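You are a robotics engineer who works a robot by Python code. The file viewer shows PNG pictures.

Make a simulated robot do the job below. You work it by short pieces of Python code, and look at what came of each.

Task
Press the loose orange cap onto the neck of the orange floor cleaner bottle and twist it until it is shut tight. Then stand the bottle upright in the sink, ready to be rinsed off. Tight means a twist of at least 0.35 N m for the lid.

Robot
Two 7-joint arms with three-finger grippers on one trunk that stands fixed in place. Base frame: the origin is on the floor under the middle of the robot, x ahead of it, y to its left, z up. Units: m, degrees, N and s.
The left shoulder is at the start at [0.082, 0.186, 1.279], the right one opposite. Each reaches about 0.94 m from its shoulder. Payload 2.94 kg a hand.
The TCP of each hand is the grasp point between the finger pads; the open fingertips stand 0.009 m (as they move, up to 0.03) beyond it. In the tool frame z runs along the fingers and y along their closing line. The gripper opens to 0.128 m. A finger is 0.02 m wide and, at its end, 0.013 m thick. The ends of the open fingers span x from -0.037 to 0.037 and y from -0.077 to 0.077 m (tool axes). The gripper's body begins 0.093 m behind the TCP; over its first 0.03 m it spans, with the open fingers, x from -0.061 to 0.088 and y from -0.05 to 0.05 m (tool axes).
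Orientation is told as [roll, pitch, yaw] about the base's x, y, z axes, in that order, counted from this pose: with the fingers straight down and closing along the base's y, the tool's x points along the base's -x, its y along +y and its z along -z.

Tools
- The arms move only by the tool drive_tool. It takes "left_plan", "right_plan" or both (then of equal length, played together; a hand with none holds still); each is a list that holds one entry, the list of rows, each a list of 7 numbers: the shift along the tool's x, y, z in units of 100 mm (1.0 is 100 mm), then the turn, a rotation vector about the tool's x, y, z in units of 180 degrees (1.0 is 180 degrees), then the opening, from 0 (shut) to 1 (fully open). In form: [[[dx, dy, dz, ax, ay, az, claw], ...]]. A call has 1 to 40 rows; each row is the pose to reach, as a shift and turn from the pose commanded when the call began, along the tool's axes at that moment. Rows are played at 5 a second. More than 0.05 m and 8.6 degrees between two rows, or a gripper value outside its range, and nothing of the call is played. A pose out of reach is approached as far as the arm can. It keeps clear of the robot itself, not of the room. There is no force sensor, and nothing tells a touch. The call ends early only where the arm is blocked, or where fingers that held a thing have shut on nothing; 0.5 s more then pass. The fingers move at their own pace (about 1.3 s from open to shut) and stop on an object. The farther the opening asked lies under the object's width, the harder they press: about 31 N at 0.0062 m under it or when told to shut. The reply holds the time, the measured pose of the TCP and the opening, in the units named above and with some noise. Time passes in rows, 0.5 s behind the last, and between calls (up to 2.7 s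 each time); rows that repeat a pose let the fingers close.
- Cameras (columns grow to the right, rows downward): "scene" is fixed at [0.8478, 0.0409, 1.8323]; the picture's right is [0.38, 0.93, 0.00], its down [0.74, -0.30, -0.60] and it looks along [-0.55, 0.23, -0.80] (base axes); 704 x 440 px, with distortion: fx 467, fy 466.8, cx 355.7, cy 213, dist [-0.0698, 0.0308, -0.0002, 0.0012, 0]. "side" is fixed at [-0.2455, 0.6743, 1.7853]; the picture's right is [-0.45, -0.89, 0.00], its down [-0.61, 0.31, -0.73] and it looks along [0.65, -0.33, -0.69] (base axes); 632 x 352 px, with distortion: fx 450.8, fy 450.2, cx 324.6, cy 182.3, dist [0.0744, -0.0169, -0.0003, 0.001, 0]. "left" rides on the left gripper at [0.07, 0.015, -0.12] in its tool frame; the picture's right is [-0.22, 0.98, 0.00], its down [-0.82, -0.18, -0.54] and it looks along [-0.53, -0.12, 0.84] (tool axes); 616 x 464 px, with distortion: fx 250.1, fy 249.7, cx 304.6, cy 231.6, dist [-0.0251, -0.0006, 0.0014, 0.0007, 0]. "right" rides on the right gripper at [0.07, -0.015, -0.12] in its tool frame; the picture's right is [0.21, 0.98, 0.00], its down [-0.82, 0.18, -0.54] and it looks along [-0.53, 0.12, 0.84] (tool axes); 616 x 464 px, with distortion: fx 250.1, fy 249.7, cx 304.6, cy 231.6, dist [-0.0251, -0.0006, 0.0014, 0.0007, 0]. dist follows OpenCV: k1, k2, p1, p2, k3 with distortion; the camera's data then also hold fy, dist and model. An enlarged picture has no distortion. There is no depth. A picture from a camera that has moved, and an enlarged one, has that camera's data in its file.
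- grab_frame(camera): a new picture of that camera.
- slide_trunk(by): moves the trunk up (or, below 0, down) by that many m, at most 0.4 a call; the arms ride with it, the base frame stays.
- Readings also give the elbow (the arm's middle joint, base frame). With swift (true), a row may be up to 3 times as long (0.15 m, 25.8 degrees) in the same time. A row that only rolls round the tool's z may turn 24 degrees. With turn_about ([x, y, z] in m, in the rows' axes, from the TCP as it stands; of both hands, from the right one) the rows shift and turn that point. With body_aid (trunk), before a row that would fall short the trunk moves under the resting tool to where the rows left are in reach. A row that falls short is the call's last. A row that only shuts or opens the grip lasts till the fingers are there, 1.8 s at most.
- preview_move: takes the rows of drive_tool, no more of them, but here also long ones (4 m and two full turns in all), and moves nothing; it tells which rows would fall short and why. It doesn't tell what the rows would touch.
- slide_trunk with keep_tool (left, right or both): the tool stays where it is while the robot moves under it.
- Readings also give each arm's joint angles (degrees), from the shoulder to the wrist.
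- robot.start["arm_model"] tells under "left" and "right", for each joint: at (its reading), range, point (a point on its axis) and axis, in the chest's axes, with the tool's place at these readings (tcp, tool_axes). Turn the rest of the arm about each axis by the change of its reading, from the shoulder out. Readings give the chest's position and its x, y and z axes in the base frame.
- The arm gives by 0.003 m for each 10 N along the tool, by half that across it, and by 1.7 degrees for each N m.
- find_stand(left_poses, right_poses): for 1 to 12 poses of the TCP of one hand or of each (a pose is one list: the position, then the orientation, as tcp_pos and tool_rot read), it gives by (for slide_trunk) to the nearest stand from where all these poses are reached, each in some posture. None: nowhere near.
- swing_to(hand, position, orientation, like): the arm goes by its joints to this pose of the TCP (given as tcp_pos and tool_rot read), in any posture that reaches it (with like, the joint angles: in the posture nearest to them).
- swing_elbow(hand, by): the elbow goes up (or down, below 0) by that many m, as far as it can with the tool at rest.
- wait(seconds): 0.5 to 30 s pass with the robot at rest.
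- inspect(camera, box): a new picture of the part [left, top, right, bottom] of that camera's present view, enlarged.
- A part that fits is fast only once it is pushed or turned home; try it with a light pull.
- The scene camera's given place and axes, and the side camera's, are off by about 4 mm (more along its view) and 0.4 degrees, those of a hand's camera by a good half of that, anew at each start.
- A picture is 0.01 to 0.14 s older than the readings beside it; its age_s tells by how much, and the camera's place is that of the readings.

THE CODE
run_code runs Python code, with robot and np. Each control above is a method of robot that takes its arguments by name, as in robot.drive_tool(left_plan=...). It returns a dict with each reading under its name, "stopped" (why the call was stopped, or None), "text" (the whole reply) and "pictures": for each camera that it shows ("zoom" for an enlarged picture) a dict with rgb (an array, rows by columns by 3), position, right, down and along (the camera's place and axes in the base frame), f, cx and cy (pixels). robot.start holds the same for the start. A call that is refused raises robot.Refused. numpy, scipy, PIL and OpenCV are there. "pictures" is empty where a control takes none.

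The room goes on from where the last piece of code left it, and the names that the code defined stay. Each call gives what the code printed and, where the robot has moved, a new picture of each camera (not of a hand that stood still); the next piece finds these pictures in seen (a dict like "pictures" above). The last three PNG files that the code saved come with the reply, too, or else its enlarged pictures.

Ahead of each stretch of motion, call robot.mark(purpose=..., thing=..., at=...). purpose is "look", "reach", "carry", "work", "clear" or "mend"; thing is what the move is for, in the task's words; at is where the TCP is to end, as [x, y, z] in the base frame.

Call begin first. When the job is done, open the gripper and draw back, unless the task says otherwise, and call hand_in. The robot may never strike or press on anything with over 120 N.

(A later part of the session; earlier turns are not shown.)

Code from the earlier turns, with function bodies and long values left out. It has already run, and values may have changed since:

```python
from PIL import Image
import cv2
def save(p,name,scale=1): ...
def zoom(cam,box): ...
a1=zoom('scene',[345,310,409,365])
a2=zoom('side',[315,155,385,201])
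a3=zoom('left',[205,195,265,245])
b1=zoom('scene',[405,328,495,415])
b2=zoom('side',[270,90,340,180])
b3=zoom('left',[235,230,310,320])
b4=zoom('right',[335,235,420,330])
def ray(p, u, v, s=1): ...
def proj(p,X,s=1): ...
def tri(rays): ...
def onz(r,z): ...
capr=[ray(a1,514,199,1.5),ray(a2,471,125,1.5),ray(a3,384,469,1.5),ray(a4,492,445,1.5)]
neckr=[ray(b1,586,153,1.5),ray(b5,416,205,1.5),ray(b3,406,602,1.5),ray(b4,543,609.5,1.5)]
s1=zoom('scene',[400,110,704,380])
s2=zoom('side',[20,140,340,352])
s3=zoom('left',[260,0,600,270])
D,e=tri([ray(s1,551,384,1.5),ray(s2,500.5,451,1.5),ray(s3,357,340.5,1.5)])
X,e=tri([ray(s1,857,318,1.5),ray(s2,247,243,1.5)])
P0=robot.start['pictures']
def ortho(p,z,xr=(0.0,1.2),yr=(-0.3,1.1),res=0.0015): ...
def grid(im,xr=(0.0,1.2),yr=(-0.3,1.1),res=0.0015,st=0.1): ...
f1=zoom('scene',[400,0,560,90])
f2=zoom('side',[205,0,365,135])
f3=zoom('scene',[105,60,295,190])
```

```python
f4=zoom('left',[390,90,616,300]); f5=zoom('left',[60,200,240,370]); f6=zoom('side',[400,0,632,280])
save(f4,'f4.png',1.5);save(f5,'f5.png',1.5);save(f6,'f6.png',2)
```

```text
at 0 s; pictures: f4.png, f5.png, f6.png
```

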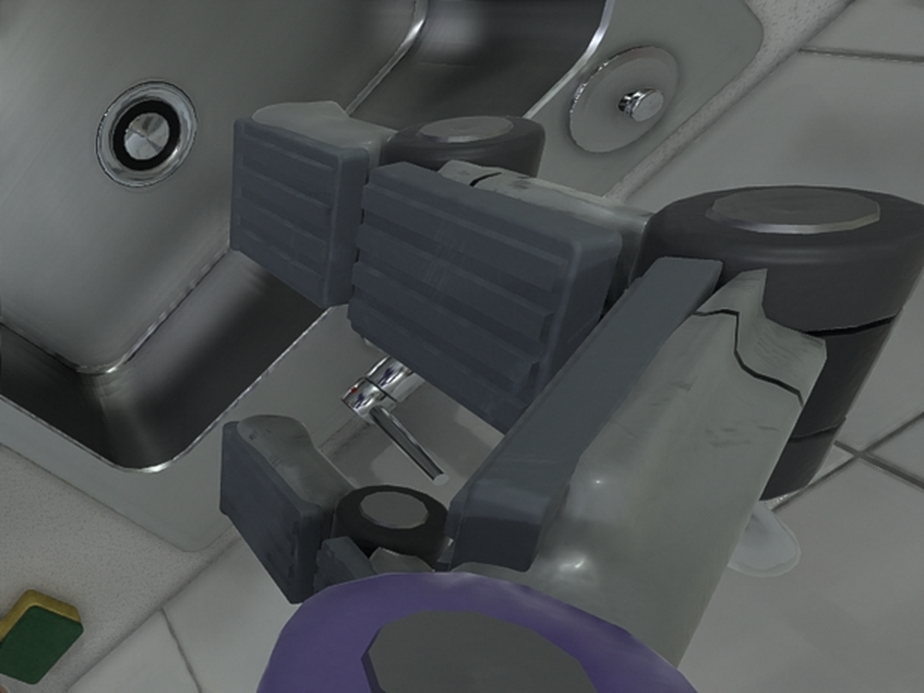

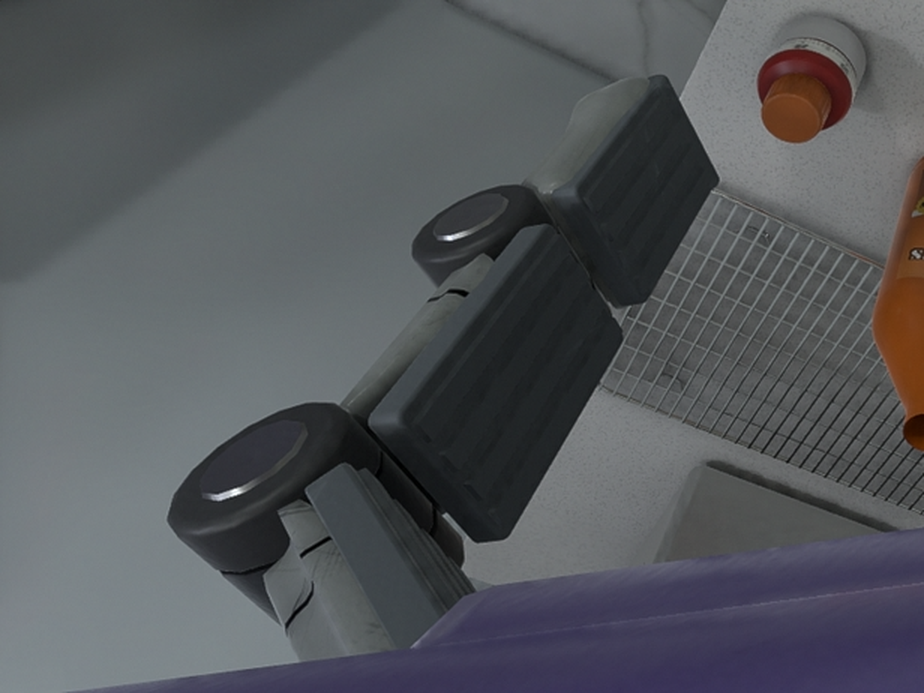

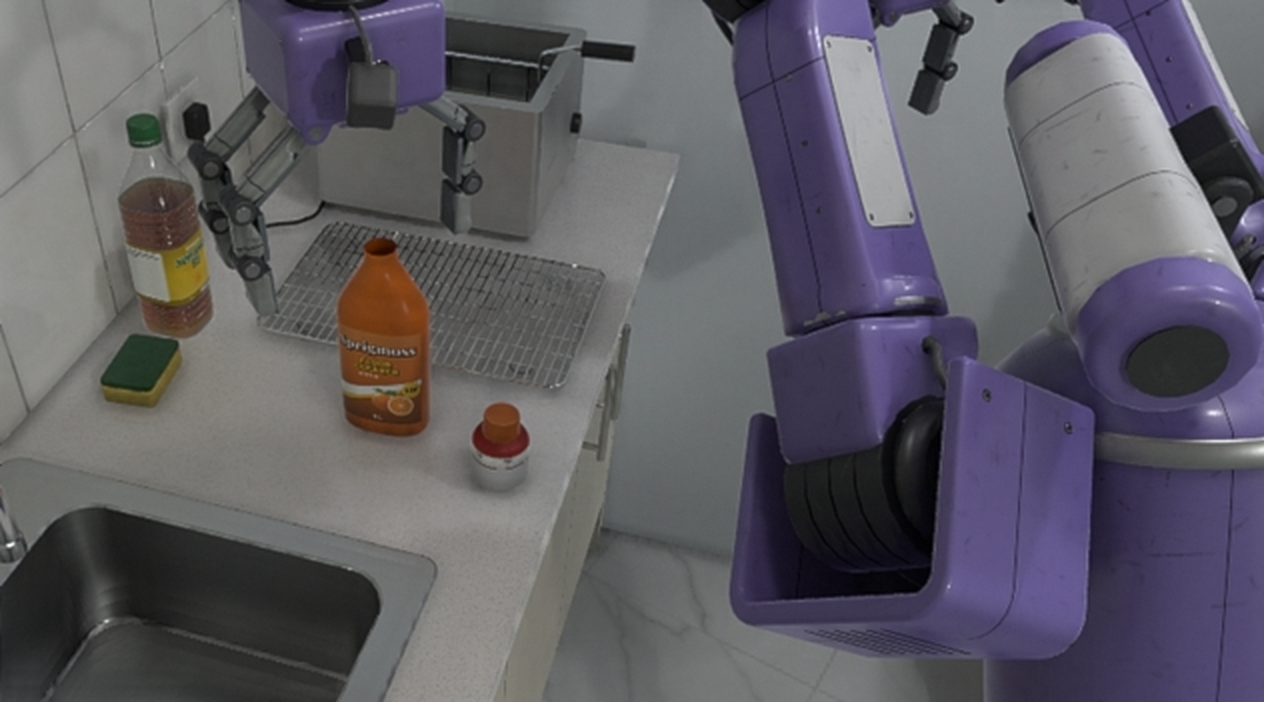

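```python
from scipy.spatial.transform import Rotation as Rot, Slerp
R0=np.diag([-1.,1,-1])
def Rof(rpy): return Rot.from_euler('xyz',rpy,degrees=True).as_matrix()@R0
def rpyof(R): return Rot.from_matrix(R@R0.T).as_euler('xyz',degrees=True)
def pose(r,h): return np.array(r[h+'_tcp_pos']),Rof(r[h+'_tool_rot'])
pL,RL=pose(robot.start,'left')
def tool_y(r,y,p=pL,R=RL):
    o,d=r;o=R.T@(o-p);d=R.T@d
    return o+d*(y-o[1])/d[1]
for uv in [(236,118),(231,247),(343,152),(326,305),(223,424),(220,510),(300,602),(372,170),(349,320),(585,240)]: print(uv,tool_y(ray(f4,*uv,1.5),0.0645))
for uv in [(664,76),(718,182),(578,185),(643,302),(405,420),(505,540)]: print(uv,tool_y(ray(f5,*uv,1.5),-0.0645))
def circ(c,r,z,n=90):
    t=np.linspace(0,2*np.pi,n);return np.stack([c[0]+r*np.cos(t),c[1]+r*np.sin(t),np.full(n,z)],1)
def draw(p,curves,name,s=1.5,off=np.zeros(3)):
    im=np.array(Image.fromarray(p['rgb']).resize((int(p['rgb'].shape[1]*s),int(p['rgb'].shape[0]*s)),Image.LANCZOS))
    for c in curves:
        uv=proj(p,np.array(c)+off,s)
        cv2.polylines(im,[np.round(uv*16).astype(np.int32)],False,(0,255,255),1,cv2.LINE_AA,4)
    if name: save(im,name)
    return im
C,eC=tri(capr);N,eN=tri(neckr)
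cv=[circ(C,0.0185,0.9922),circ(C,0.0196,0.967),circ(C,0.031,0.908)]
draw(a2,cv,'d1.png',off=eC[1]/1000);draw(a3,cv,'d2.png',off=eC[2]/1000);draw(a1,cv,'d3.png',off=eC[0]/1000);
```

```text
(236, 118) [0.041  0.0645 0.005 ]
(231, 247) [0.0215 0.0645 0.0053]
(343, 152) [ 0.0418  0.0645 -0.0249]
(326, 305) [ 0.0231  0.0645 -0.0246]
(223, 424) [-0.0122  0.0645  0.0063]
(220, 510) [-0.0322  0.0645  0.0065]
(300, 602) [-0.0269  0.0645 -0.0259]
(372, 170) [ 0.0411  0.0645 -0.031 ]
(349, 320) [ 0.0232  0.0645 -0.0301]
(585, 240) [ 0.0419  0.0645 -0.06  ]
(664, 76) [ 0.0126 -0.0645  0.0113]
(718, 182) [-0.0074 -0.0645  0.0109]
(578, 185) [ 0.0133 -0.0645 -0.0179]
(643, 302) [-0.0058 -0.0645 -0.0191]
(405, 420) [ 0.0131 -0.0645 -0.0556]
(505, 540) [-0.0051 -0.0645 -0.056 ]
at 0 s; pictures: d1.png, d2.png, d3.png
```

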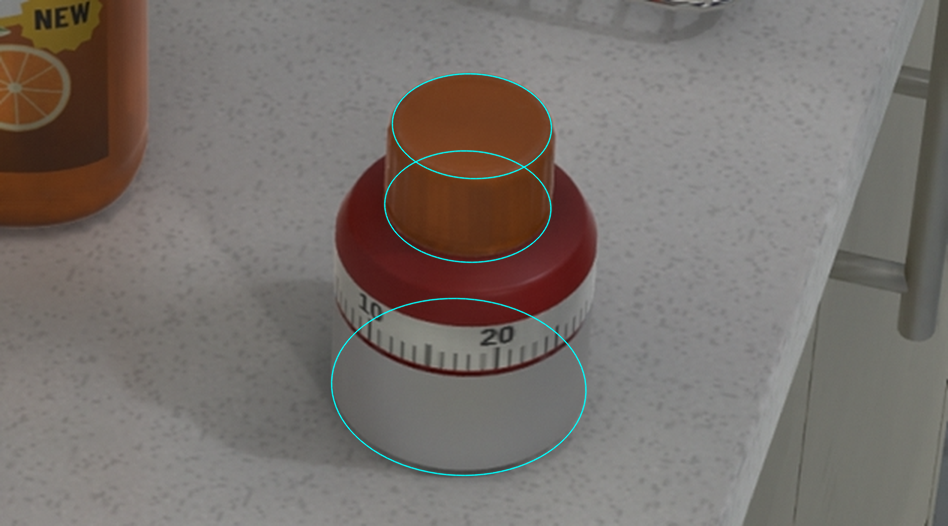

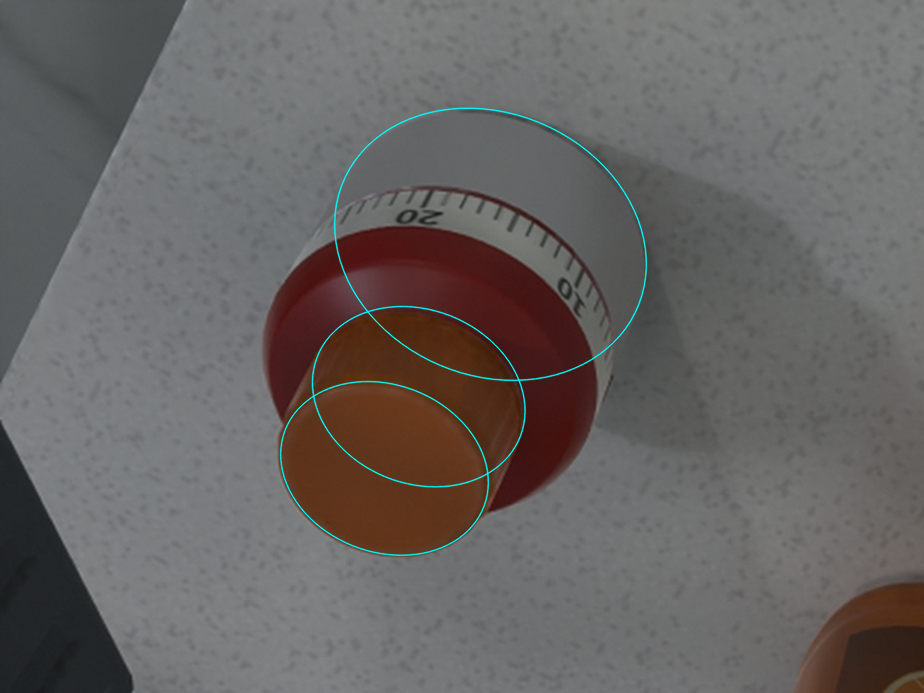

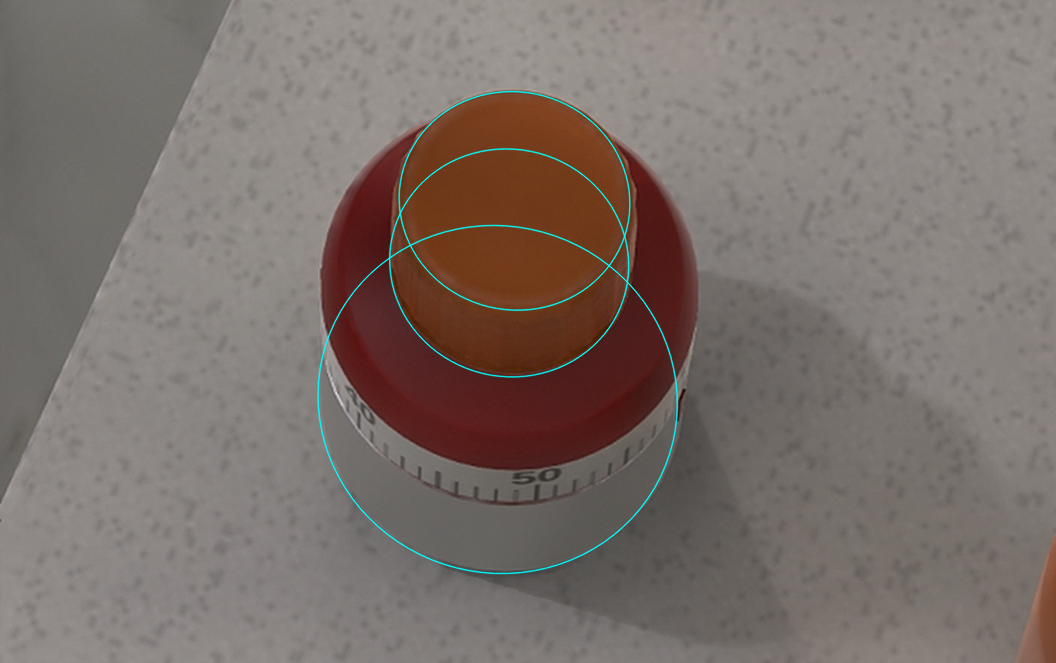

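```python
from scipy.optimize import least_squares
def sup(c,a,b,n,th,z,m=360):
    t=np.linspace(0,2*np.pi,m)
    x=a*np.sign(np.cos(t))*abs(np.cos(t))**(2/n);y=b*np.sign(np.sin(t))*abs(np.sin(t))**(2/n)
    th=np.radians(th)
    return np.stack([c[0]+x*np.cos(th)-y*np.sin(th),c[1]+x*np.sin(th)+y*np.cos(th),np.full(m,z)],1)
obs=[(b1,1.5,eN[0],[(246,410),(270,325),(295,250),(243,450),(256,500),(300,541),(400,587),(480,612),(545,623),(590,609),(650,527),(710,435)]),
(b2,2,eN[1],[(475,330),(483,450),(491,560),(500,606),(540,636),(600,653),(680,660),(730,648),(756,622),(761,500),(760,330)]),
(b3,1.5,eN[2],[(303,320),(333,210),(362,100),(385,66),(425,53),(480,62),(550,96),(590,125),(607,160),(602,270),(595,380)]),
(b4,1.5,eN[3],[(339,325),(310,213),(286,110),(297,68),(330,48),(365,40),(400,50),(435,78),(465,125),(510,228)])]
def res(x):
    a,b,n,th,z0=x;out=[]
    for p,s,e,pts in obs:
        X=np.vstack([sup(N,a,b,n,th,z0),sup(N,a,b,n,th,1.08)])+e/1000
        h=cv2.convexHull(proj(p,X,s).astype(np.float32))
        sc=np.dot(N-p['position'],p['along'])/p['f']/s*1000
        out+=[cv2.pointPolygonTest(h,(float(u),float(v)),True)*sc for u,v in pts]
    return np.array(out)
o=least_squares(res,[0.05,0.03,3,50,0.91],diff_step=1e-3,x_scale=[.01,.01,1,5,.01]);print(o.x,np.round(o.fun,1))
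ba,bb,bn,bth,bz=o.x
cv=[sup(N,ba,bb,bn,bth,z) for z in (bz,1.0,1.04,1.07)]+[circ(N,0.017,N[2]),circ(N,0.017,N[2]-0.01)]
draw(b2,cv,'d1.png',2,eN[1]/1000);draw(b3,cv,'d2.png',1.5,eN[2]/1000);draw(b1,cv,'d3.png',1.5,eN[0]/1000);
# finger joints of the left hand
for nm,rs in (('knuckle2',[ray(f2,433,443,2),ray(f4,795,208,1.5)]),('dip2',[ray(f2,452,563,2),ray(f4,467,128,1.5)]),('knuckle1',[ray(f2,914,270,2),ray(f5,254,460,1.5)]),('dip1',[ray(f2,909,384,2),ray(f5,470,217,1.5)])):
    X,e=tri(rs);print(nm,RL.T@(X-pL),e[0])
def tool_x(r,x,p=pL,R=RL):
    o,d=r;o=R.T@(o-p);d=R.T@d
    return o+d*(x-o[0])/d[0]
print([tool_x(ray(f2,*uv,2),x) for uv,x in (((583,279),0.046),((433,443),0.038),((452,563),0.038))])
pR,RR=pose(robot.start,'right')
print([tool_x(ray(f3,*uv,1.5),x,pR,RR) for uv,x in (((629,197),-0.046),((837,267),-0.038),((857,373),-0.038),((199,364),-0.011),((257,464),-0.011))])
```

```text
[ 0.0498  0.0304  2.7517 47.7488  0.9123] [ 0.6  0.   0.2  1.4  0.8  0.9  1.   1.1 -0.1 -0.7 -0.7 -0.1 -0.  -0.4
 -0.5  0.7 -0.4 -1.2 -0.2  0.7 -0.2 -0.2 -0.3  0.3  0.6  0.5  0.7  0.1
 -0.8 -0.1  0.3 -0.  -0.9 -1.2 -0.8 -0.4  0.7 -0.5 -0.3  0.2  0.3 -0.4
  0.1 -0.4]
knuckle2 [ 0.0408  0.0786 -0.0617] [0.7 0.5 0.9]
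dip2 [ 0.0411  0.078  -0.0256] [0.4 0.4 0.4]
knuckle1 [ 0.0167 -0.0731 -0.0629] [ 0.3 -0.4  1. ]
dip1 [ 0.0172 -0.072  -0.0279] [ 0.  -0.4  0.4]
[array([ 0.046 ,  0.037 , -0.1011]), array([ 0.038 ,  0.0785, -0.0613]), array([ 0.038 ,  0.0777, -0.0242])]
[array([-0.046 ,  0.0364, -0.1035]), array([-0.038 ,  0.0817, -0.0611]), array([-0.038 ,  0.081 , -0.0244]), array([-0.011 , -0.0745, -0.0591]), array([-0.011 , -0.0732, -0.0234])]
at 0 s; pictures: d1.png, d2.png, d3.png
```

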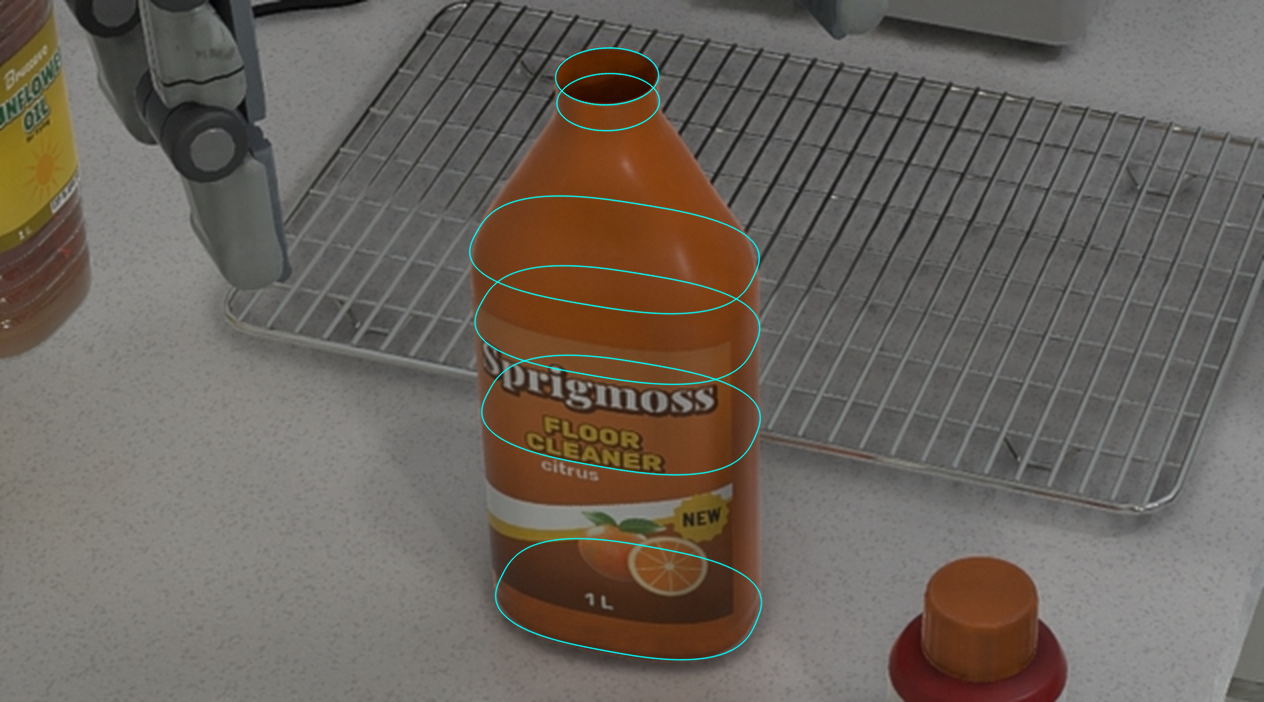

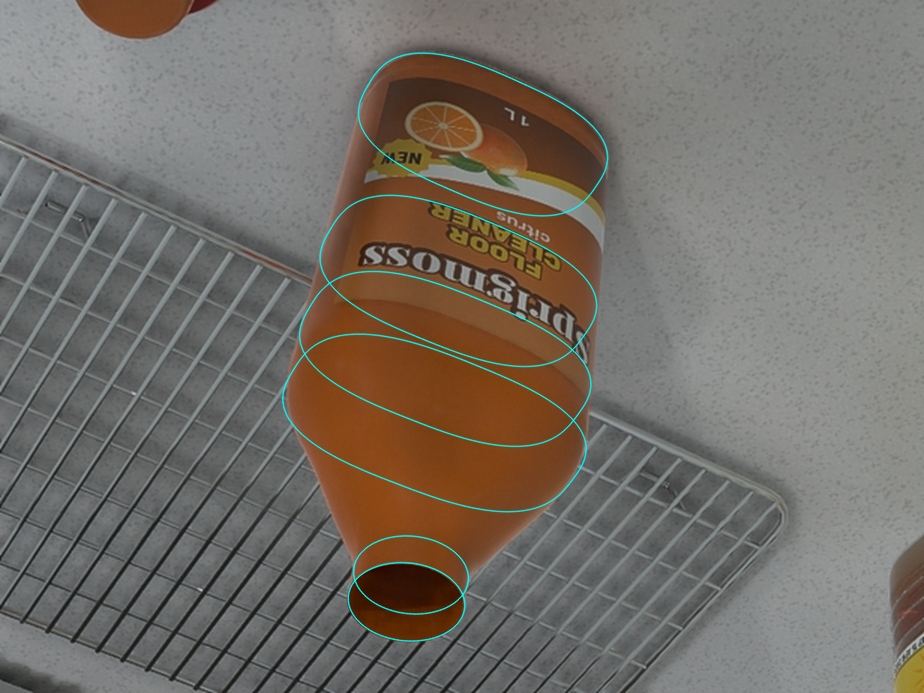

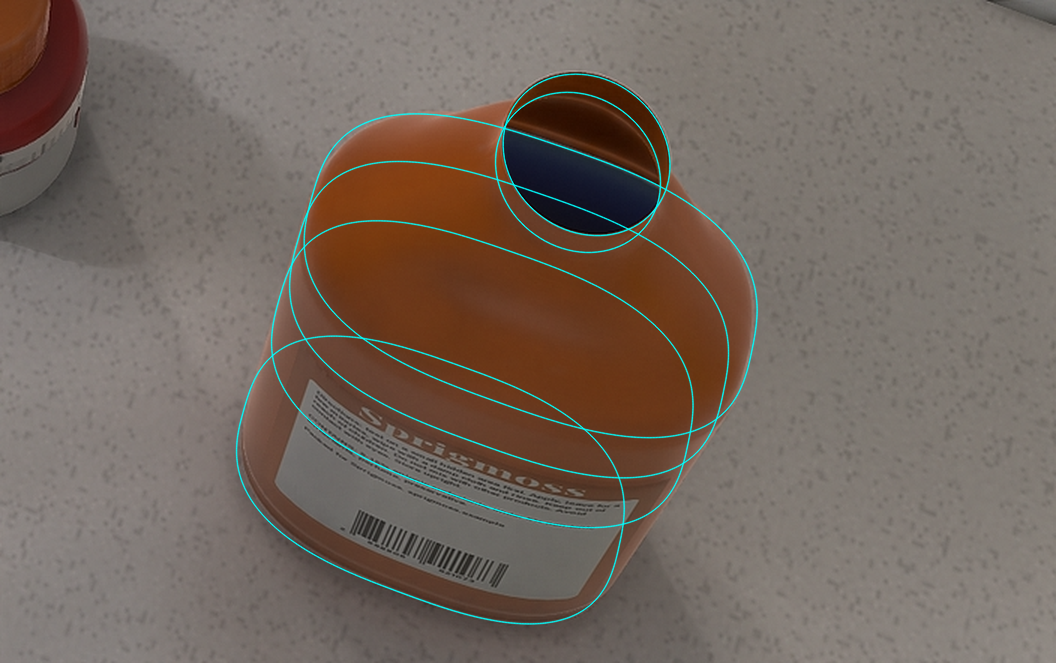

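```python
AM=robot.start['arm_model']
def fk(h,q,st):
    m=AM[h];cp=np.array(st['chest position']);cR=np.array(st['chest axes']).T
    R=np.eye(3);t=np.zeros(3);pts=[];axs=[]
    for i in range(7):
        a=np.array(m['axis'][i]);a=a/np.linalg.norm(a);p=np.array(m['point'][i])
        pts.append(cp+cR@(R@p+t));axs.append(cR@R@a)
        Ri=Rot.from_rotvec(a*np.radians(q[i]-m['at'][i])).as_matrix()
        t=R@(p-Ri@p)+t;R=R@Ri
    return cp+cR@(R@np.array(m['tcp'])+t),cR@R@np.array(m['tool_axes']).T,np.array(pts),np.array(axs)
def ik(h,q,p,R,st,it=30,mid=0.0):
    q=np.array(q,float);rg=np.array(AM[h]['range'])
    for k in range(it):
        P,Q,pts,axs=fk(h,q,st)
        e=np.r_[p-P,Rot.from_matrix(R@Q.T).as_rotvec()*0.3]
        J=np.vstack([np.cross(axs,P-pts).T,axs.T*0.3])
        Jp=J.T@np.linalg.inv(J@J.T+1e-5*np.eye(6))
        dq=Jp@e
        if mid and k<3: dq+=(np.eye(7)-Jp@J)@(-mid*((q-rg.mean(1))/(rg[:,1]-rg[:,0])*2)**3)
        q=np.clip(q+np.degrees(dq),rg[:,0],rg[:,1])
    return q,np.linalg.norm(e)
st=robot.start
for h in('left','right'):
    P,Q,pts,axs=fk(h,st[h+'_joint angles'],st);print(P,rpyof(Q),pts)
def line(p0,R0_,p1,R1,n):
    s=Slerp([0,1],Rot.from_matrix([R0_,R1]))
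    return [(p0+(p1-p0)*t,s(t).as_matrix()) for t in np.linspace(0,1,n+1)[1:]]
def sim(h,q,path,st,mid=0,every=5):
    for i,w in enumerate(path):
        p,R=w[0],w[1]
        q,e=ik(h,q,p,R,st,12,mid)
        if i%every==every-1 or i==len(path)-1: print(i,np.round(p,3),np.round(q),'elb',np.round(fk(h,q,st)[2][3],3),round(e,4))
    return q
pc=np.array([C[0],C[1],1.003]);pn=np.array([N[0],N[1],1.19])
for mid in(0,0.05):
    print('mid',mid)
    path=line(pL,RL,pc,Rof([0,0,0]),20)+line(pc,Rof([0,0,0]),pn,Rof([0,0,0]),10)+line(pn,Rof([0,0,0]),np.array([0.44,0.54,1.22]),Rof([0,0,0]),10)+line(np.array([0.44,0.54,1.22]),Rof([0,0,0]),np.array([0.44,0.54,1.0]),Rof([0,0,0]),10)
    sim('left',st['left_joint angles'],path,st,mid)
    Rg=Rof([0,-65,47.7]);print(Rg)
    pw=np.array([0.52,0.02,1.13]);pg=np.array([N[0],N[1],1.02])
    sim('right',st['right_joint angles'],line(pR,RR,pw,Rg,20)+line(pw,Rg,pg,Rg,10),st,mid)
```

```text
[0.3164 0.4468 1.3988] [-0.0641  0.0572  0.0165] [[0.0583 0.1259 1.2463]
 [0.0821 0.1867 1.2789]
 [0.1618 0.1611 1.349 ]
 [0.3467 0.1303 1.5245]
 [0.3522 0.2299 1.5752]
 [0.3167 0.4471 1.6368]
 [0.3166 0.447  1.5818]]
[0.3372 0.02   1.3745] [ 0.032  -0.0518 -0.0547] [[ 0.0583 -0.1253  1.2463]
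 [ 0.086  -0.1874  1.2729]
 [ 0.1784 -0.2202  1.3209]
 [ 0.3938 -0.271   1.4511]
 [ 0.3929 -0.1792  1.5152]
 [ 0.337   0.0198  1.6125]
 [ 0.337   0.0198  1.5576]]
mid 0
4 [0.37  0.387 1.3  ] [146.   6.  86. 114.  54. 102.  84.] elb [0.378 0.061 1.452] 0.0
9 [0.423 0.327 1.201] [137.  -7.  94. 121.  68. 100.  92.] elb [ 0.383 -0.001  1.371] 0.0
14 [0.477 0.267 1.102] [130. -18. 102. 120.  82.  97. 104.] elb [ 0.364 -0.048  1.295] 0.0
19 [0.53  0.207 1.003] [127. -23. 114. 112.  93.  87. 119.] elb [ 0.35  -0.065  1.264] 0.017
24 [0.598 0.243 1.096] [131. -12. 108.  95.  83.  93. 124.] elb [ 0.385 -0.018  1.313] 0.0
29 [0.666 0.279 1.19 ] [133.   3. 104.  71.  79. 100. 134.] elb [0.417 0.061 1.363] 0.0
34 [0.553 0.409 1.205] [134.  11. 101.  89.  72.  98. 108.] elb [0.423 0.103 1.386] 0.0
39 [0.44 0.54 1.22] [135.  27.  97.  92.  67.  95.  88.] elb [0.421 0.206 1.417] 0.0
44 [0.44 0.54 1.11] [127.  25. 106.  99.  76.  86.  85.] elb [0.44  0.203 1.362] 0.0
49 [0.44 0.54 1.  ] [119.  24. 116. 100.  85.  78.  83.] elb [0.451 0.209 1.303] 0.0
[[-0.2844 -0.7396  0.61  ]
 [-0.3126  0.673   0.6703]
 [-0.9063  0.     -0.4226]]
4 [0.383 0.02  1.313] [126.  52. -44. 121. -69. 107. -86.] elb [ 0.404 -0.311  1.403] 0.0
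9 [0.428 0.02  1.252] [112.  58. -42. 135. -90.  96. -99.] elb [ 0.401 -0.362  1.338] 0.0
14 [0.474 0.02  1.191] [  94.   65.  -44.  143. -116.   78. -113.] elb [ 0.37  -0.423  1.259] 0.0
19 [0.52 0.02 1.13] [  72.   69.  -46.  140. -143.   49. -128.] elb [ 0.314 -0.468  1.183] 0.0
24 [0.593 0.149 1.075] [  79.   43.  -56.  118. -153.   52. -131.] elb [ 0.39  -0.337  1.115] 0.0
29 [0.666 0.279 1.02 ] [  85.   22.  -61.   87. -158.   42. -134.] elb [ 0.415 -0.2    1.098] 0.0
mid 0.05
4 [0.37  0.387 1.3  ] [144.   6.  84. 114.  55. 104.  83.] elb [0.386 0.064 1.441] 0.0
9 [0.423 0.327 1.201] [135.  -7.  91. 121.  68. 102.  91.] elb [0.389 0.001 1.357] 0.0
14 [0.477 0.267 1.102] [128. -19. 100. 120.  83.  98. 104.] elb [ 0.366 -0.047  1.287] 0.0
19 [0.53  0.207 1.003] [127. -23. 114. 112.  93.  87. 119.] elb [ 0.351 -0.064  1.263] 0.0175
24 [0.598 0.243 1.096] [130. -12. 108.  95.  84.  93. 124.] elb [ 0.386 -0.018  1.311] 0.0
29 [0.666 0.279 1.19 ] [133.   3. 103.  71.  80. 101. 133.] elb [0.418 0.061 1.36 ] 0.0
34 [0.553 0.409 1.205] [134.  11. 100.  89.  73.  99. 108.] elb [0.424 0.104 1.382] 0.0
39 [0.44 0.54 1.22] [134.  27.  96.  92.  68.  96.  88.] elb [0.423 0.206 1.413] 0.0
44 [0.44 0.54 1.11] [127.  25. 105.  99.  76.  87.  85.] elb [0.441 0.203 1.358] 0.0
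49 [0.44 0.54 1.  ] [118.  23. 115. 100.  86.  80.  83.] elb [0.451 0.208 1.296] 0.0
[[-0.2844 -0.7396  0.61  ]
 [-0.3126  0.673   0.6703]
 [-0.9063  0.     -0.4226]]
4 [0.383 0.02  1.313] [130.  55. -49. 121. -67. 103. -88.] elb [ 0.389 -0.323  1.425] 0.0
9 [0.428 0.02  1.252] [120.  64. -52. 135. -88.  87. -99.] elb [ 0.378 -0.38   1.381] 0.0
14 [0.474 0.02  1.191] [ 105.   71.  -57.  144. -116.   68. -109.] elb [ 0.355 -0.434  1.316] 0.0
19 [0.52 0.02 1.13] [  83.   74.  -60.  141. -148.   44. -118.] elb [ 0.319 -0.472  1.236] 0.0
24 [0.593 0.149 1.075] [  86.   47.  -65.  118. -156.   48. -121.] elb [ 0.404 -0.344  1.161] 0.0
29 [0.666 0.279 1.02 ] [  92.   25.  -71.   87. -159.   39. -122.] elb [ 0.432 -0.205  1.14 ] 0.0
at 0 s; pictures: none, as the robot has not moved
```

```python
def rows_from(p0,R0_,path):
    out=[]
    for p,R,g in path:
        out.append([*(R0_.T@(p-p0)/0.1),*(Rot.from_matrix(R0_.T@R).as_rotvec()/np.pi),g])
    return [[list(map(float,r)) for r in out]]
pre=np.array([C[0],C[1],1.08])
print(robot.preview_move(left_plan=rows_from(pL,RL,[(pre,Rof([0,0,0]),1),(pc,Rof([0,0,0]),1),(pn,Rof([0,0,0]),1)]))['text'])
print(robot.preview_move(right_plan=rows_from(pR,RR,[(pw,Rg,1),(pg,Rg,1)]))['text'])
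def selfmotion(h,q,p,R,st,n=14,step=10):
    q,e=ik(h,q,p,R,st,100);out=[]
    for sg in(1,-1):
        qq=q.copy();prev=None
        for k in range(n):
            P,Q,pts,axs=fk(h,qq,st);J=np.vstack([np.cross(axs,P-pts).T,axs.T])
            v=np.linalg.svd(J)[2][-1]
            if prev is None: v*=sg*np.sign(v[2])
            elif v@prev<0: v=-v
            prev=v;qq,e=ik(h,qq+step*v,p,R,st,20)
            if e>1e-3:break
            out.append((sg*(k+1),qq.copy()))
    out.append((0,q));out.sort(key=lambda a:a[0])
    for k,qq in out: print(k,np.round(qq),np.round(fk(h,qq,st)[2][3],3))
selfmotion('left',[130,0,90,110,70,95,100],pre,Rof([0,0,0]),st,22,15)
print()
selfmotion('left',[130,0,90,110,70,95,100],np.array([N[0],N[1],1.165]),Rof([0,0,0]),st,22,15)
```

```text
left hand would fall short: row 1, 2, 3 (row 1: the arm would meet the other arm; short by 0.451 m and 0.0 degrees; another posture of the arm reaches the last pose; with body_aid the robot looks for a place from which the rows are in reach)
right hand would fall short: row 1 (row 1: the arm would meet the robot's body; short by 0.254 m and 66.0 degrees; another posture of the arm reaches the last pose; with body_aid the robot looks for a place from which the rows are in reach)
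0 [131. -23. 107. 112.  86.  95. 119.] [ 0.344 -0.07   1.29 ]
1 [139. -21. 117. 111.  82.  88. 119.] [ 0.338 -0.071  1.328]
2 [146. -17. 127. 111.  77.  80. 121.] [ 0.334 -0.063  1.368]
3 [152. -13. 135. 111.  72.  73. 123.] [ 0.329 -0.049  1.409]
4 [157.  -7. 143. 111.  67.  65. 126.] [ 0.325 -0.028  1.447]
5 [159.  -4. 147. 111.  64.  62. 128.] [ 0.323 -0.016  1.464]
6 [159.  -4. 147. 111.  64.  62. 128.] [ 0.323 -0.016  1.464]
7 [159.  -4. 147. 111.  64.  62. 128.] [ 0.323 -0.016  1.464]
8 [159.  -4. 147. 111.  64.  62. 128.] [ 0.323 -0.016  1.464]
9 [159.  -4. 147. 111.  64.  62. 128.] [ 0.323 -0.016  1.464]
10 [159.  -4. 147. 111.  64.  62. 128.] [ 0.323 -0.016  1.464]
11 [159.  -4. 147. 111.  64.  62. 128.] [ 0.323 -0.016  1.464]
12 [159.  -4. 147. 111.  64.  62. 128.] [ 0.323 -0.016  1.464]
13 [159.  -4. 147. 111.  64.  62. 128.] [ 0.323 -0.016  1.464]
14 [159.  -4. 147. 111.  64.  62. 128.] [ 0.323 -0.016  1.464]
15 [159.  -4. 147. 111.  64.  62. 128.] [ 0.323 -0.016  1.464]
16 [159.  -4. 147. 111.  64.  62. 128.] [ 0.323 -0.016  1.464]
17 [159.  -4. 147. 111.  64.  62. 128.] [ 0.323 -0.016  1.464]
18 [159.  -4. 147. 111.  64.  62. 128.] [ 0.323 -0.016  1.464]
19 [159.  -4. 147. 111.  64.  62. 128.] [ 0.323 -0.016  1.464]
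20 [159.  -4. 147. 111.  64.  62. 128.] [ 0.323 -0.016  1.464]
21 [159.  -4. 147. 111.  64.  62. 128.] [ 0.323 -0.016  1.464]
22 [159.  -4. 147. 111.  64.  62. 128.] [ 0.323 -0.016  1.464]

-2 [116.   1.  79.  73. 101. 115. 133.] [0.435 0.075 1.266]
-1 [122.   1.  88.  73.  93. 109. 132.] [0.43  0.064 1.295]
0 [127.   1.  98.  73.  86. 103. 132.] [0.424 0.058 1.326]
1 [133.   2. 108.  73.  78.  97. 133.] [0.416 0.057 1.358]
2 [138.   5. 117.  72.  70.  91. 135.] [0.409 0.062 1.389]
3 [143.   8. 127.  72.  62.  85. 137.] [0.4   0.072 1.419]
4 [147.  12. 136.  72.  54.  80. 141.] [0.392 0.087 1.446]
5 [151.  16. 144.  72.  45.  75. 145.] [0.384 0.107 1.47 ]
6 [152.  18. 147.  72.  42.  73. 147.] [0.381 0.115 1.477]
7 [152.  18. 147.  72.  42.  73. 147.] [0.381 0.115 1.477]
8 [152.  18. 147.  72.  42.  73. 147.] [0.381 0.115 1.477]
9 [152.  18. 147.  72.  42.  73. 147.] [0.381 0.115 1.477]
10 [152.  18. 147.  72.  42.  73. 147.] [0.381 0.115 1.477]
11 [152.  18. 147.  72.  42.  73. 147.] [0.381 0.115 1.477]
12 [152.  18. 147.  72.  42.  73. 147.] [0.381 0.115 1.477]
13 [152.  18. 147.  72.  42.  73. 147.] [0.381 0.115 1.477]
14 [152.  18. 147.  72.  42.  73. 147.] [0.381 0.115 1.477]
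15 [152.  18. 147.  72.  42.  73. 147.] [0.381 0.115 1.477]
16 [152.  18. 147.  72.  42.  73. 147.] [0.381 0.115 1.477]
17 [152.  18. 147.  72.  42.  73. 147.] [0.381 0.115 1.477]
18 [152.  18. 147.  72.  42.  73. 147.] [0.381 0.115 1.477]
19 [152.  18. 147.  72.  42.  73. 147.] [0.381 0.115 1.477]
20 [152.  18. 147.  72.  42.  73. 147.] [0.381 0.115 1.477]
21 [152.  18. 147.  72.  42.  73. 147.] [0.381 0.115 1.477]
22 [152.  18. 147.  72.  42.  73. 147.] [0.381 0.115 1.477]
at 0 s; pictures: scene, side
```

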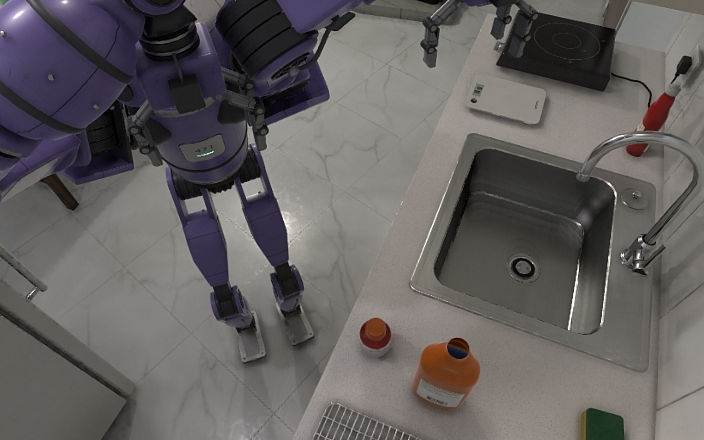

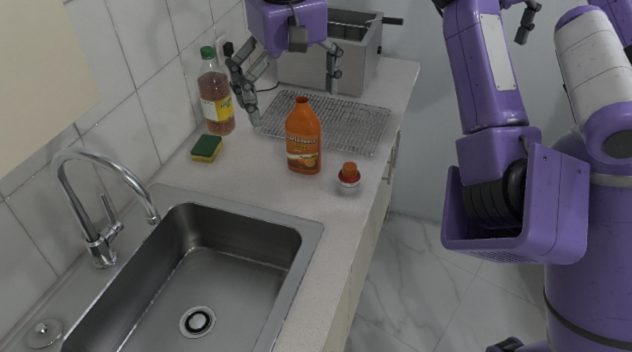

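```python
rng=np.random.default_rng(0)
def allik(h,p,R,st,n=150,tol=18):
    rg=np.array(AM[h]['range']);S=[]
    for i in range(n):
        q,e=ik(h,rng.uniform(rg[:,0],rg[:,1]),p,R,st,30)
        if e<5e-4 and all(np.abs(q-s).max()>tol for s in S): S.append(q)
    S.sort(key=lambda q:(q[5]>0,q[2]))
    for q in S: print(np.round(q),np.round(fk(h,q,st)[2][3],3))
    return S
print('pre');allik('left',pre,Rof([0,0,0]),st)
print('neck');allik('left',np.array([N[0],N[1],1.165]),Rof([0,0,0]),st)
print('sink');allik('left',np.array([0.44,0.54,1.0]),Rof([0,0,0]),st)
print('right');allik('right',pg,Rg,st);
```

```text
pre
[ 157.   68. -144.  111.  123.  -55.   43.] [0.302 0.382 1.495]
[ 138.   78. -116.  111.  110.  -70.   51.] [0.307 0.438 1.422]
[122.  81. -96. 112. 105. -79.  54.] [0.311 0.457 1.377]
[ 97.  78. -62. 111.  97. -93.  57.] [0.32  0.471 1.297]
[  75.   63.  -28.  110.   84. -115.   57.] [0.337 0.447 1.179]
[-41. 141.  64. 103. 114. -71.  47.] [0.288 0.423 1.413]
[-66. 139.  95. 102. 102. -84.  51.] [0.295 0.448 1.347]
[137. -22. 114. 111. -97. -90. -61.] [ 0.339 -0.072  1.316]
[ 159.   66. -147.  111.  -54.   54. -139.] [0.302 0.374 1.503]
[ 147.   75. -128.  111.  -65.   64. -131.] [0.304 0.419 1.452]
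[ 106.   80.  -74.  112.  -80.   88. -124.] [0.316 0.468 1.327]
[  81.   70.  -40.  111.  -90.  106. -122.] [0.33  0.463 1.227]
[ -40.  142.   62.  103.  -65.   71. -134.] [0.288 0.42  1.417]
[ -66.  139.   95.  102.  -78.   84. -129.] [0.295 0.448 1.347]
neck
[ 146.   64. -132.   72.  132.  -77.   19.] [0.345 0.364 1.461]
[126.  70. -96.  73. 111. -90.  27.] [0.354 0.407 1.39 ]
[ 100.   64.  -47.   72.   85. -111.   30.] [0.379 0.41  1.284]
[ 116.    1.   79.   73.  -79. -115.  -47.] [0.435 0.075 1.266]
[ 142.    7.  125.   72. -116.  -86.  -43.] [0.402 0.069 1.413]
[ 151.   16.  144.   72. -135.  -75.  -35.] [0.384 0.107 1.469]
[ 140.   67. -121.   72.  -56.   81. -158.] [0.347 0.382 1.439]
[ 109.   68.  -66.   72.  -84.  103. -150.] [0.368 0.416 1.327]
[  96.   61.  -40.   72. -100.  115. -150.] [0.385 0.404 1.266]
[120.   1.  85.  73.  96. 111. 132.] [0.432 0.067 1.285]
[134.   3. 110.  73.  76.  95. 134.] [0.414 0.058 1.367]
[144.   9. 129.  72.  60.  84. 138.] [0.398 0.075 1.425]
sink
[ 153.  115. -147.   99.   99.  -72.    6.] [0.118 0.546 1.338]
[ 114.  113. -111.  100.  103.  -69.    6.] [0.123 0.543 1.354]
[ 63. 113. -62. 100. 108. -66.   5.] [0.127 0.539 1.365]
[-10. 141. -20.  96. 154. -41. -22.] [0.22  0.436 1.472]
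[  2. 126. -16.  97. 127. -52.  -4.] [0.165 0.497 1.429]
[  2.  95.  16.  97.  94. -84.   9.] [0.105 0.56  1.271]
[  20.   71.   23.   98.   71. -111.    5.] [0.121 0.541 1.129]
[-50. 108.  54.  94. 105. -69.   6.] [0.121 0.543 1.349]
[  99.   18.   97.  100.  -78. -102.  -96.] [0.442 0.208 1.176]
[119.  24. 116. 100. -94. -79. -97.] [0.451 0.209 1.301]
[ 133.   33.  129.  100. -110.  -61.  -93.] [0.427 0.241 1.394]
[ 148.   48.  142.   99. -137.  -42.  -78.] [0.367 0.309 1.473]
[ -4. 133. -17.  97. -42.  47. 169.] [0.188 0.472 1.452]
[  10.   86.   17.   97.  -94.   94. -171.] [0.104 0.56  1.216]
[ 87.  18.  85. 100. 114. 115.  89.] [0.418 0.23  1.107]
[116.  22. 113. 100.  88.  82.  83.] [0.452 0.206 1.282]
right
[ 142.    8. -142.   86.  -15.  -34.  172.] [ 0.397 -0.038  1.392]
[ 132.   18. -127.   86.   -7.  -31.  145.] [ 0.431 -0.101  1.359]
[ 118.   26. -107.   87.    6.  -31.  110.] [ 0.451 -0.163  1.291]
[107.  28. -91.  87.  15. -33.  85.] [ 0.451 -0.193  1.227]
[ 95.  26. -75.  87.  20. -37.  64.] [ 0.438 -0.205  1.16 ]
[ 80.  19. -54.  86.  23. -44.  37.] [ 0.399 -0.191  1.068]
[ 70.   8. -37.  86.  21. -50.  17.] [ 0.353 -0.151  1.009]
[ 62.  -6. -21.  86.  16. -56.  -4.] [ 0.297 -0.086  0.975]
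[ 59. -23.  -2.  85.   8. -60. -26.] [ 0.24  -0.005  0.981]
[ 143.    6. -145.   86.  163.   35.   -2.] [ 0.389 -0.024  1.396]
[  90.   24.  -68.   87. -158.   40. -126.] [ 0.427 -0.205  1.126]
[  67.    3.  -31.   86. -161.   53. -172.] [ 0.33  -0.127  0.991]
at 0 s; pictures: none, as the robot has not moved
```

```python
preH=np.array([C[0],C[1],1.20])
for seed in ([140,76,-90,111,-65,90,155],[135,70,-70,111,-65,100,155],[150,70,-110,111,-55,80,155]):
    qT,e=ik('left',seed,preH,Rof([0,0,-80]),st,50);print(np.round(qT),e)
    q0=np.array(st['left_joint angles'])
    for t in np.linspace(0,1,9):
        P,Q,pts,_=fk('left',q0+(qT-q0)*t,st);print('  ',np.round(P,3),np.round(Q[:,2],2),'wr',np.round(pts[5],3),'el',np.round(pts[3],3))
g1=zoom('scene',[540,0,704,110]);save(g1,'g1.png',1.3)
g2=zoom('side',[0,0,300,190]);save(g2,'g2.png',1.5)
for z in(1.35,1.4,1.45,1.5,1.55): 
    X=onz(ray(P0['side'],100,98),z);print(X,proj(P0['scene'],X),proj(P0['left'],X),onz(ray(P0['side'],0,175),z))
```

```text
[135.  81. -94. 106. -66.  91. 151.] 8.067877349816133e-17
   [0.316 0.447 1.399] [-0. -0. -1.] wr [0.317 0.447 1.637] el [0.347 0.13  1.524]
   [0.16  0.457 1.459] [-0.2   0.1  -0.97] wr [0.208 0.434 1.691] el [0.35  0.175 1.527]
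   [0.038 0.378 1.516] [-0.4   0.03 -0.92] wr [0.134 0.371 1.733] el [0.35  0.217 1.525]
   [-0.006  0.242  1.555] [-0.5  -0.16 -0.85] wr [0.113 0.279 1.758] el [0.349 0.256 1.518]
   [0.045 0.099 1.564] [-0.45 -0.36 -0.82] wr [0.151 0.185 1.759] el [0.347 0.294 1.506]
   [0.172 0.003 1.531] [-0.28 -0.48 -0.83] wr [0.239 0.117 1.729] el [0.343 0.332 1.49 ]
   [ 0.331 -0.011  1.451] [-0.09 -0.44 -0.89] wr [0.352 0.095 1.663] el [0.334 0.371 1.47 ]
   [0.466 0.064 1.334] [ 0.03 -0.26 -0.96] wr [0.46  0.127 1.564] el [0.319 0.41  1.446]
   [0.53  0.207 1.2  ] [ 0.  0. -1.] wr [0.53  0.207 1.438] el [0.295 0.449 1.42 ]
[122.  81. -77. 105. -69.  97. 153.] 3.6582681782515575e-16
   [0.316 0.447 1.399] [-0. -0. -1.] wr [0.317 0.447 1.637] el [0.347 0.13  1.524]
   [0.17  0.456 1.45 ] [-0.23  0.06 -0.97] wr [0.225 0.442 1.681] el [0.358 0.177 1.519]
   [0.06  0.385 1.505] [-0.43 -0.03 -0.9 ] wr [0.163 0.392 1.719] el [0.364 0.221 1.509]
   [0.023 0.26  1.55 ] [-0.52 -0.23 -0.82] wr [0.147 0.314 1.746] el [0.367 0.263 1.495]
   [0.072 0.128 1.565] [-0.46 -0.43 -0.78] wr [0.182 0.23  1.75 ] el [0.367 0.303 1.477]
   [0.192 0.036 1.534] [-0.29 -0.53 -0.8 ] wr [0.26  0.163 1.724] el [0.362 0.342 1.457]
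   [0.34  0.016 1.455] [-0.09 -0.49 -0.87] wr [0.362 0.132 1.661] el [0.352 0.38  1.433]
   [0.467 0.078 1.335] [ 0.02 -0.29 -0.96] wr [0.461 0.147 1.563] el [0.334 0.419 1.409]
   [0.53  0.207 1.2  ] [ 0.  0. -1.] wr [0.53  0.207 1.438] el [0.308 0.456 1.385]
[ 149.   79. -113.  105.  -61.   84.  147.] 6.521584651272948e-16
   [0.316 0.447 1.399] [-0. -0. -1.] wr [0.317 0.447 1.637] el [0.347 0.13  1.524]
   [0.149 0.457 1.472] [-0.17  0.14 -0.97] wr [0.19  0.423 1.704] el [0.341 0.172 1.536]
   [0.014 0.369 1.528] [-0.37  0.11 -0.92] wr [0.102 0.343 1.747] el [0.334 0.209 1.542]
   [-0.038  0.218  1.559] [-0.48 -0.07 -0.87] wr [0.076 0.234 1.767] el [0.328 0.244 1.543]
   [0.013 0.063 1.559] [-0.44 -0.28 -0.85] wr [0.119 0.129 1.761] el [0.323 0.278 1.538]
   [ 0.15  -0.036  1.52 ] [-0.28 -0.41 -0.87] wr [0.218 0.062 1.726] el [0.319 0.314 1.526]
   [ 0.322 -0.042  1.442] [-0.09 -0.4  -0.91] wr [0.343 0.052 1.66 ] el [0.312 0.353 1.509]
   [0.465 0.048 1.33 ] [ 0.03 -0.24 -0.97] wr [0.459 0.105 1.562] el [0.3   0.393 1.487]
   [0.53  0.207 1.2  ] [ 0.  0. -1.] wr [0.53  0.207 1.438] el [0.281 0.434 1.46 ]
[0.5292 0.7135 1.35  ] [[675.1868 116.9481]] [[588.2075 319.5191]] [0.3834 0.8605 1.35  ]
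[0.4402 0.709  1.4   ] [[647.8825  58.6192]] [[686.084  299.3273]] [0.3112 0.8391 1.4   ]
[0.3512 0.7045 1.45  ] [[620.8137   1.8776]] [[854.8701 244.5856]] [0.2389 0.8178 1.45  ]
[0.2622 0.7    1.5   ] [[594.1446 -53.1538]] [[ 1.3305e+08 -2.2838e+07]] [0.1667 0.7964 1.5   ]
[0.1732 0.6955 1.55  ] [[ 568.0518 -106.4957]] [[-167.3138  424.5282]] [0.0945 0.775  1.55  ]
at 0 s; pictures: g1.png, g2.png
```

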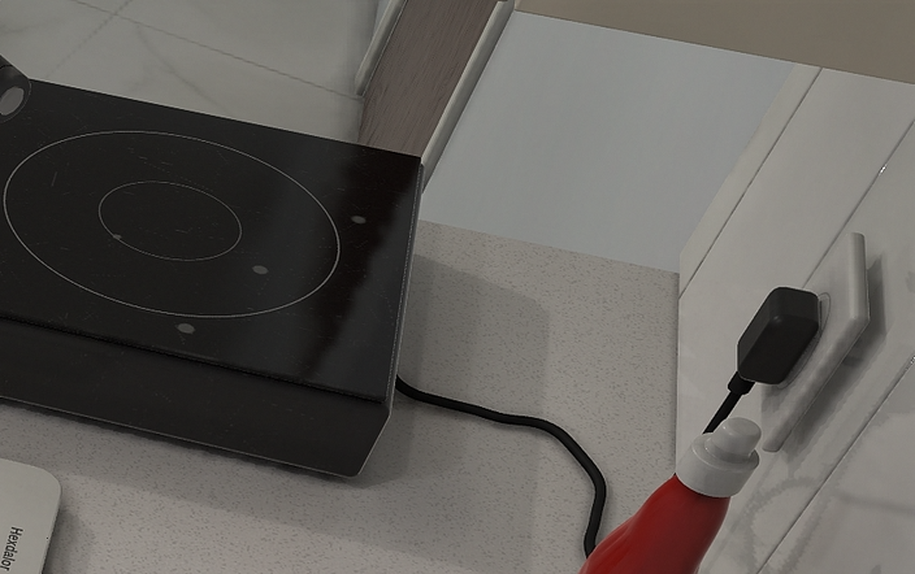

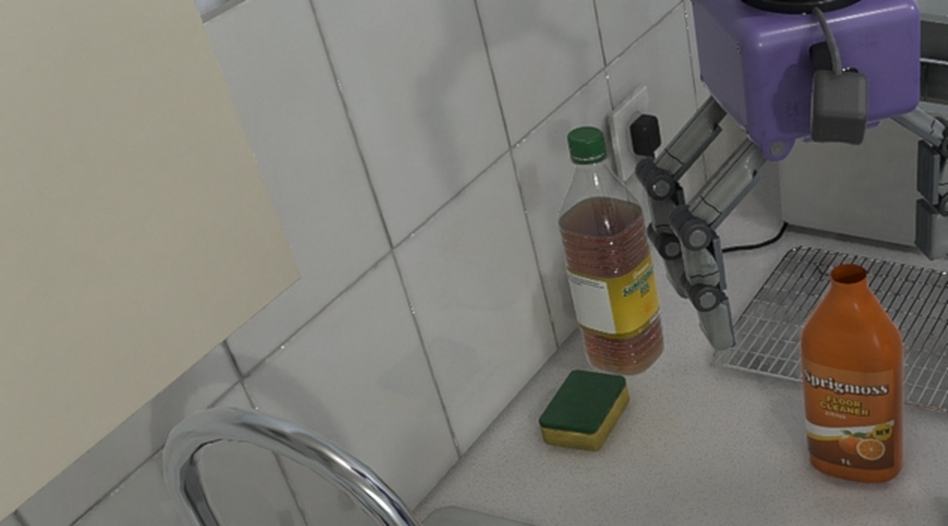

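```python
def ease(t): return t*t*(3-2*t)
def bez(P,t):
    P=[np.array(p,float) for p in P]
    while len(P)>1: P=[a+(b-a)*t for a,b in zip(P[:-1],P[1:])]
    return P[0]
def curve(P,Ra,Rb,g0,g1,n,t0=0,t1=1,r0=0,r1=1):
    s=Slerp([0,1],Rot.from_matrix([Ra,Rb]));out=[]
    for t in np.linspace(0,1,n+1)[1:]:
        u=np.clip((t-t0)/(t1-t0),0,1);w=ease(np.clip((u-r0)/(r1-r0),0,1))
        out.append((bez(P,ease(u)),s(w).as_matrix(),g0+(g1-g0)*w))
    return out
Rc=Rof([0,0,30])
for pw,Rw in (([0.58,-0.06,1.10],Rof([0,-55,47.7])),([0.56,-0.02,1.10],Rof([0,-55,47.7])),([0.60,-0.04,1.10],Rof([0,-65,47.7])),([0.56,0.0,1.08],Rof([0,-65,47.7]))):
    pw=np.array(pw);n=20
    Lp=curve([pL,[C[0],C[1],1.25],pre],RL,Rc,1,0.5,n,0.15,1)
    Rp=curve([pR,[0.5,-0.05,1.3],pw],RR,Rw,1,0.8,n,0,0.85)
    Lp+=curve([pre,pc],Rc,Rc,.5,.5,4);Rp+=[Rp[-1]]*4
    Lp+=curve([pc,[C[0],C[1],1.25],pn+[0,0,0.02]],Rc,Rc,.5,.5,8);Rp+=[Rp[-1]]*8
    Rp+=curve([pw,pg-0.2*Rg[:,2],pg],Rw,Rg,.8,.8,8);Lp+=[Lp[-1]]*8
    r=robot.preview_move(left_plan=rows_from(pL,RL,Lp),right_plan=rows_from(pR,RR,Rp));print(pw,r['text'])
print({k:v for k,v in r.items() if k!='pictures'})
```

```text
[ 0.58 -0.06  1.1 ] left hand would fall short: row 10, 11, 12, 13, 14, 15, 16, 17, 18, 19, 20, 21, 22, 23, 24, 25, 26, 27, 28, 29, 30, 31, 32, 33, 34, 35, 36, 37, 38, 39, 40 (row 10: the arm would meet the robot's body; short by 0.039 m and 2.0 degrees; another posture of the arm reaches the last pose; with body_aid the robot looks for a place from which the rows are in reach)
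[ 0.56 -0.02  1.1 ] left hand would fall short: row 10, 11, 12, 13, 14, 15, 16, 17, 18, 19, 20, 21, 22, 23, 24, 25, 26, 27, 28, 29, 30, 31, 32, 33, 34, 35, 36, 37, 38, 39, 40 (row 10: the arm would meet the robot's body; short by 0.039 m and 2.0 degrees; another posture of the arm reaches the last pose; with body_aid the robot looks for a place from which the rows are in reach)
[ 0.6  -0.04  1.1 ] left hand would fall short: row 10, 11, 12, 13, 14, 15, 16, 17, 18, 19, 20, 21, 22, 23, 24, 25, 26, 27, 28, 29, 30, 31, 32, 33, 34, 35, 36, 37, 38, 39, 40 (row 10: the arm would meet the robot's body; short by 0.039 m and 2.0 degrees; another posture of the arm reaches the last pose; with body_aid the robot looks for a place from which the rows are in reach)
[0.56 0.   1.08] left hand would fall short: row 10, 11, 12, 13, 14, 15, 16, 17, 18, 19, 20, 21, 22, 23, 24, 25, 26, 27, 28, 29, 30, 31, 32, 33, 34, 35, 36, 37, 38, 39, 40 (row 10: the arm would meet the robot's body; short by 0.039 m and 2.0 degrees; another posture of the arm reaches the last pose; with body_aid the robot looks for a place from which the rows are in reach)
{'stopped': None, 'text': "left hand would fall short: row 10, 11, 12, 13, 14, 15, 16, 17, 18, 19, 20, 21, 22, 23, 24, 25, 26, 27, 28, 29, 30, 31, 32, 33, 34, 35, 36, 37, 38, 39, 40 (row 10: the arm would meet the robot's body; short by 0.039 m and 2.0 degrees; another posture of the arm reaches the last pose; with body_aid the robot looks for a place from which the rows are in reach)", 'left hand would fall short': "row 10, 11, 12, 13, 14, 15, 16, 17, 18, 19, 20, 21, 22, 23, 24, 25, 26, 27, 28, 29, 30, 31, 32, 33, 34, 35, 36, 37, 38, 39, 40 (row 10: the arm would meet the robot's body; short by 0.039 m and 2.0 degrees; another posture of the arm reaches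 the last pose; with body_aid the robot looks for a place from which the rows are in reach)"}
at 0 s; pictures: scene, side
```

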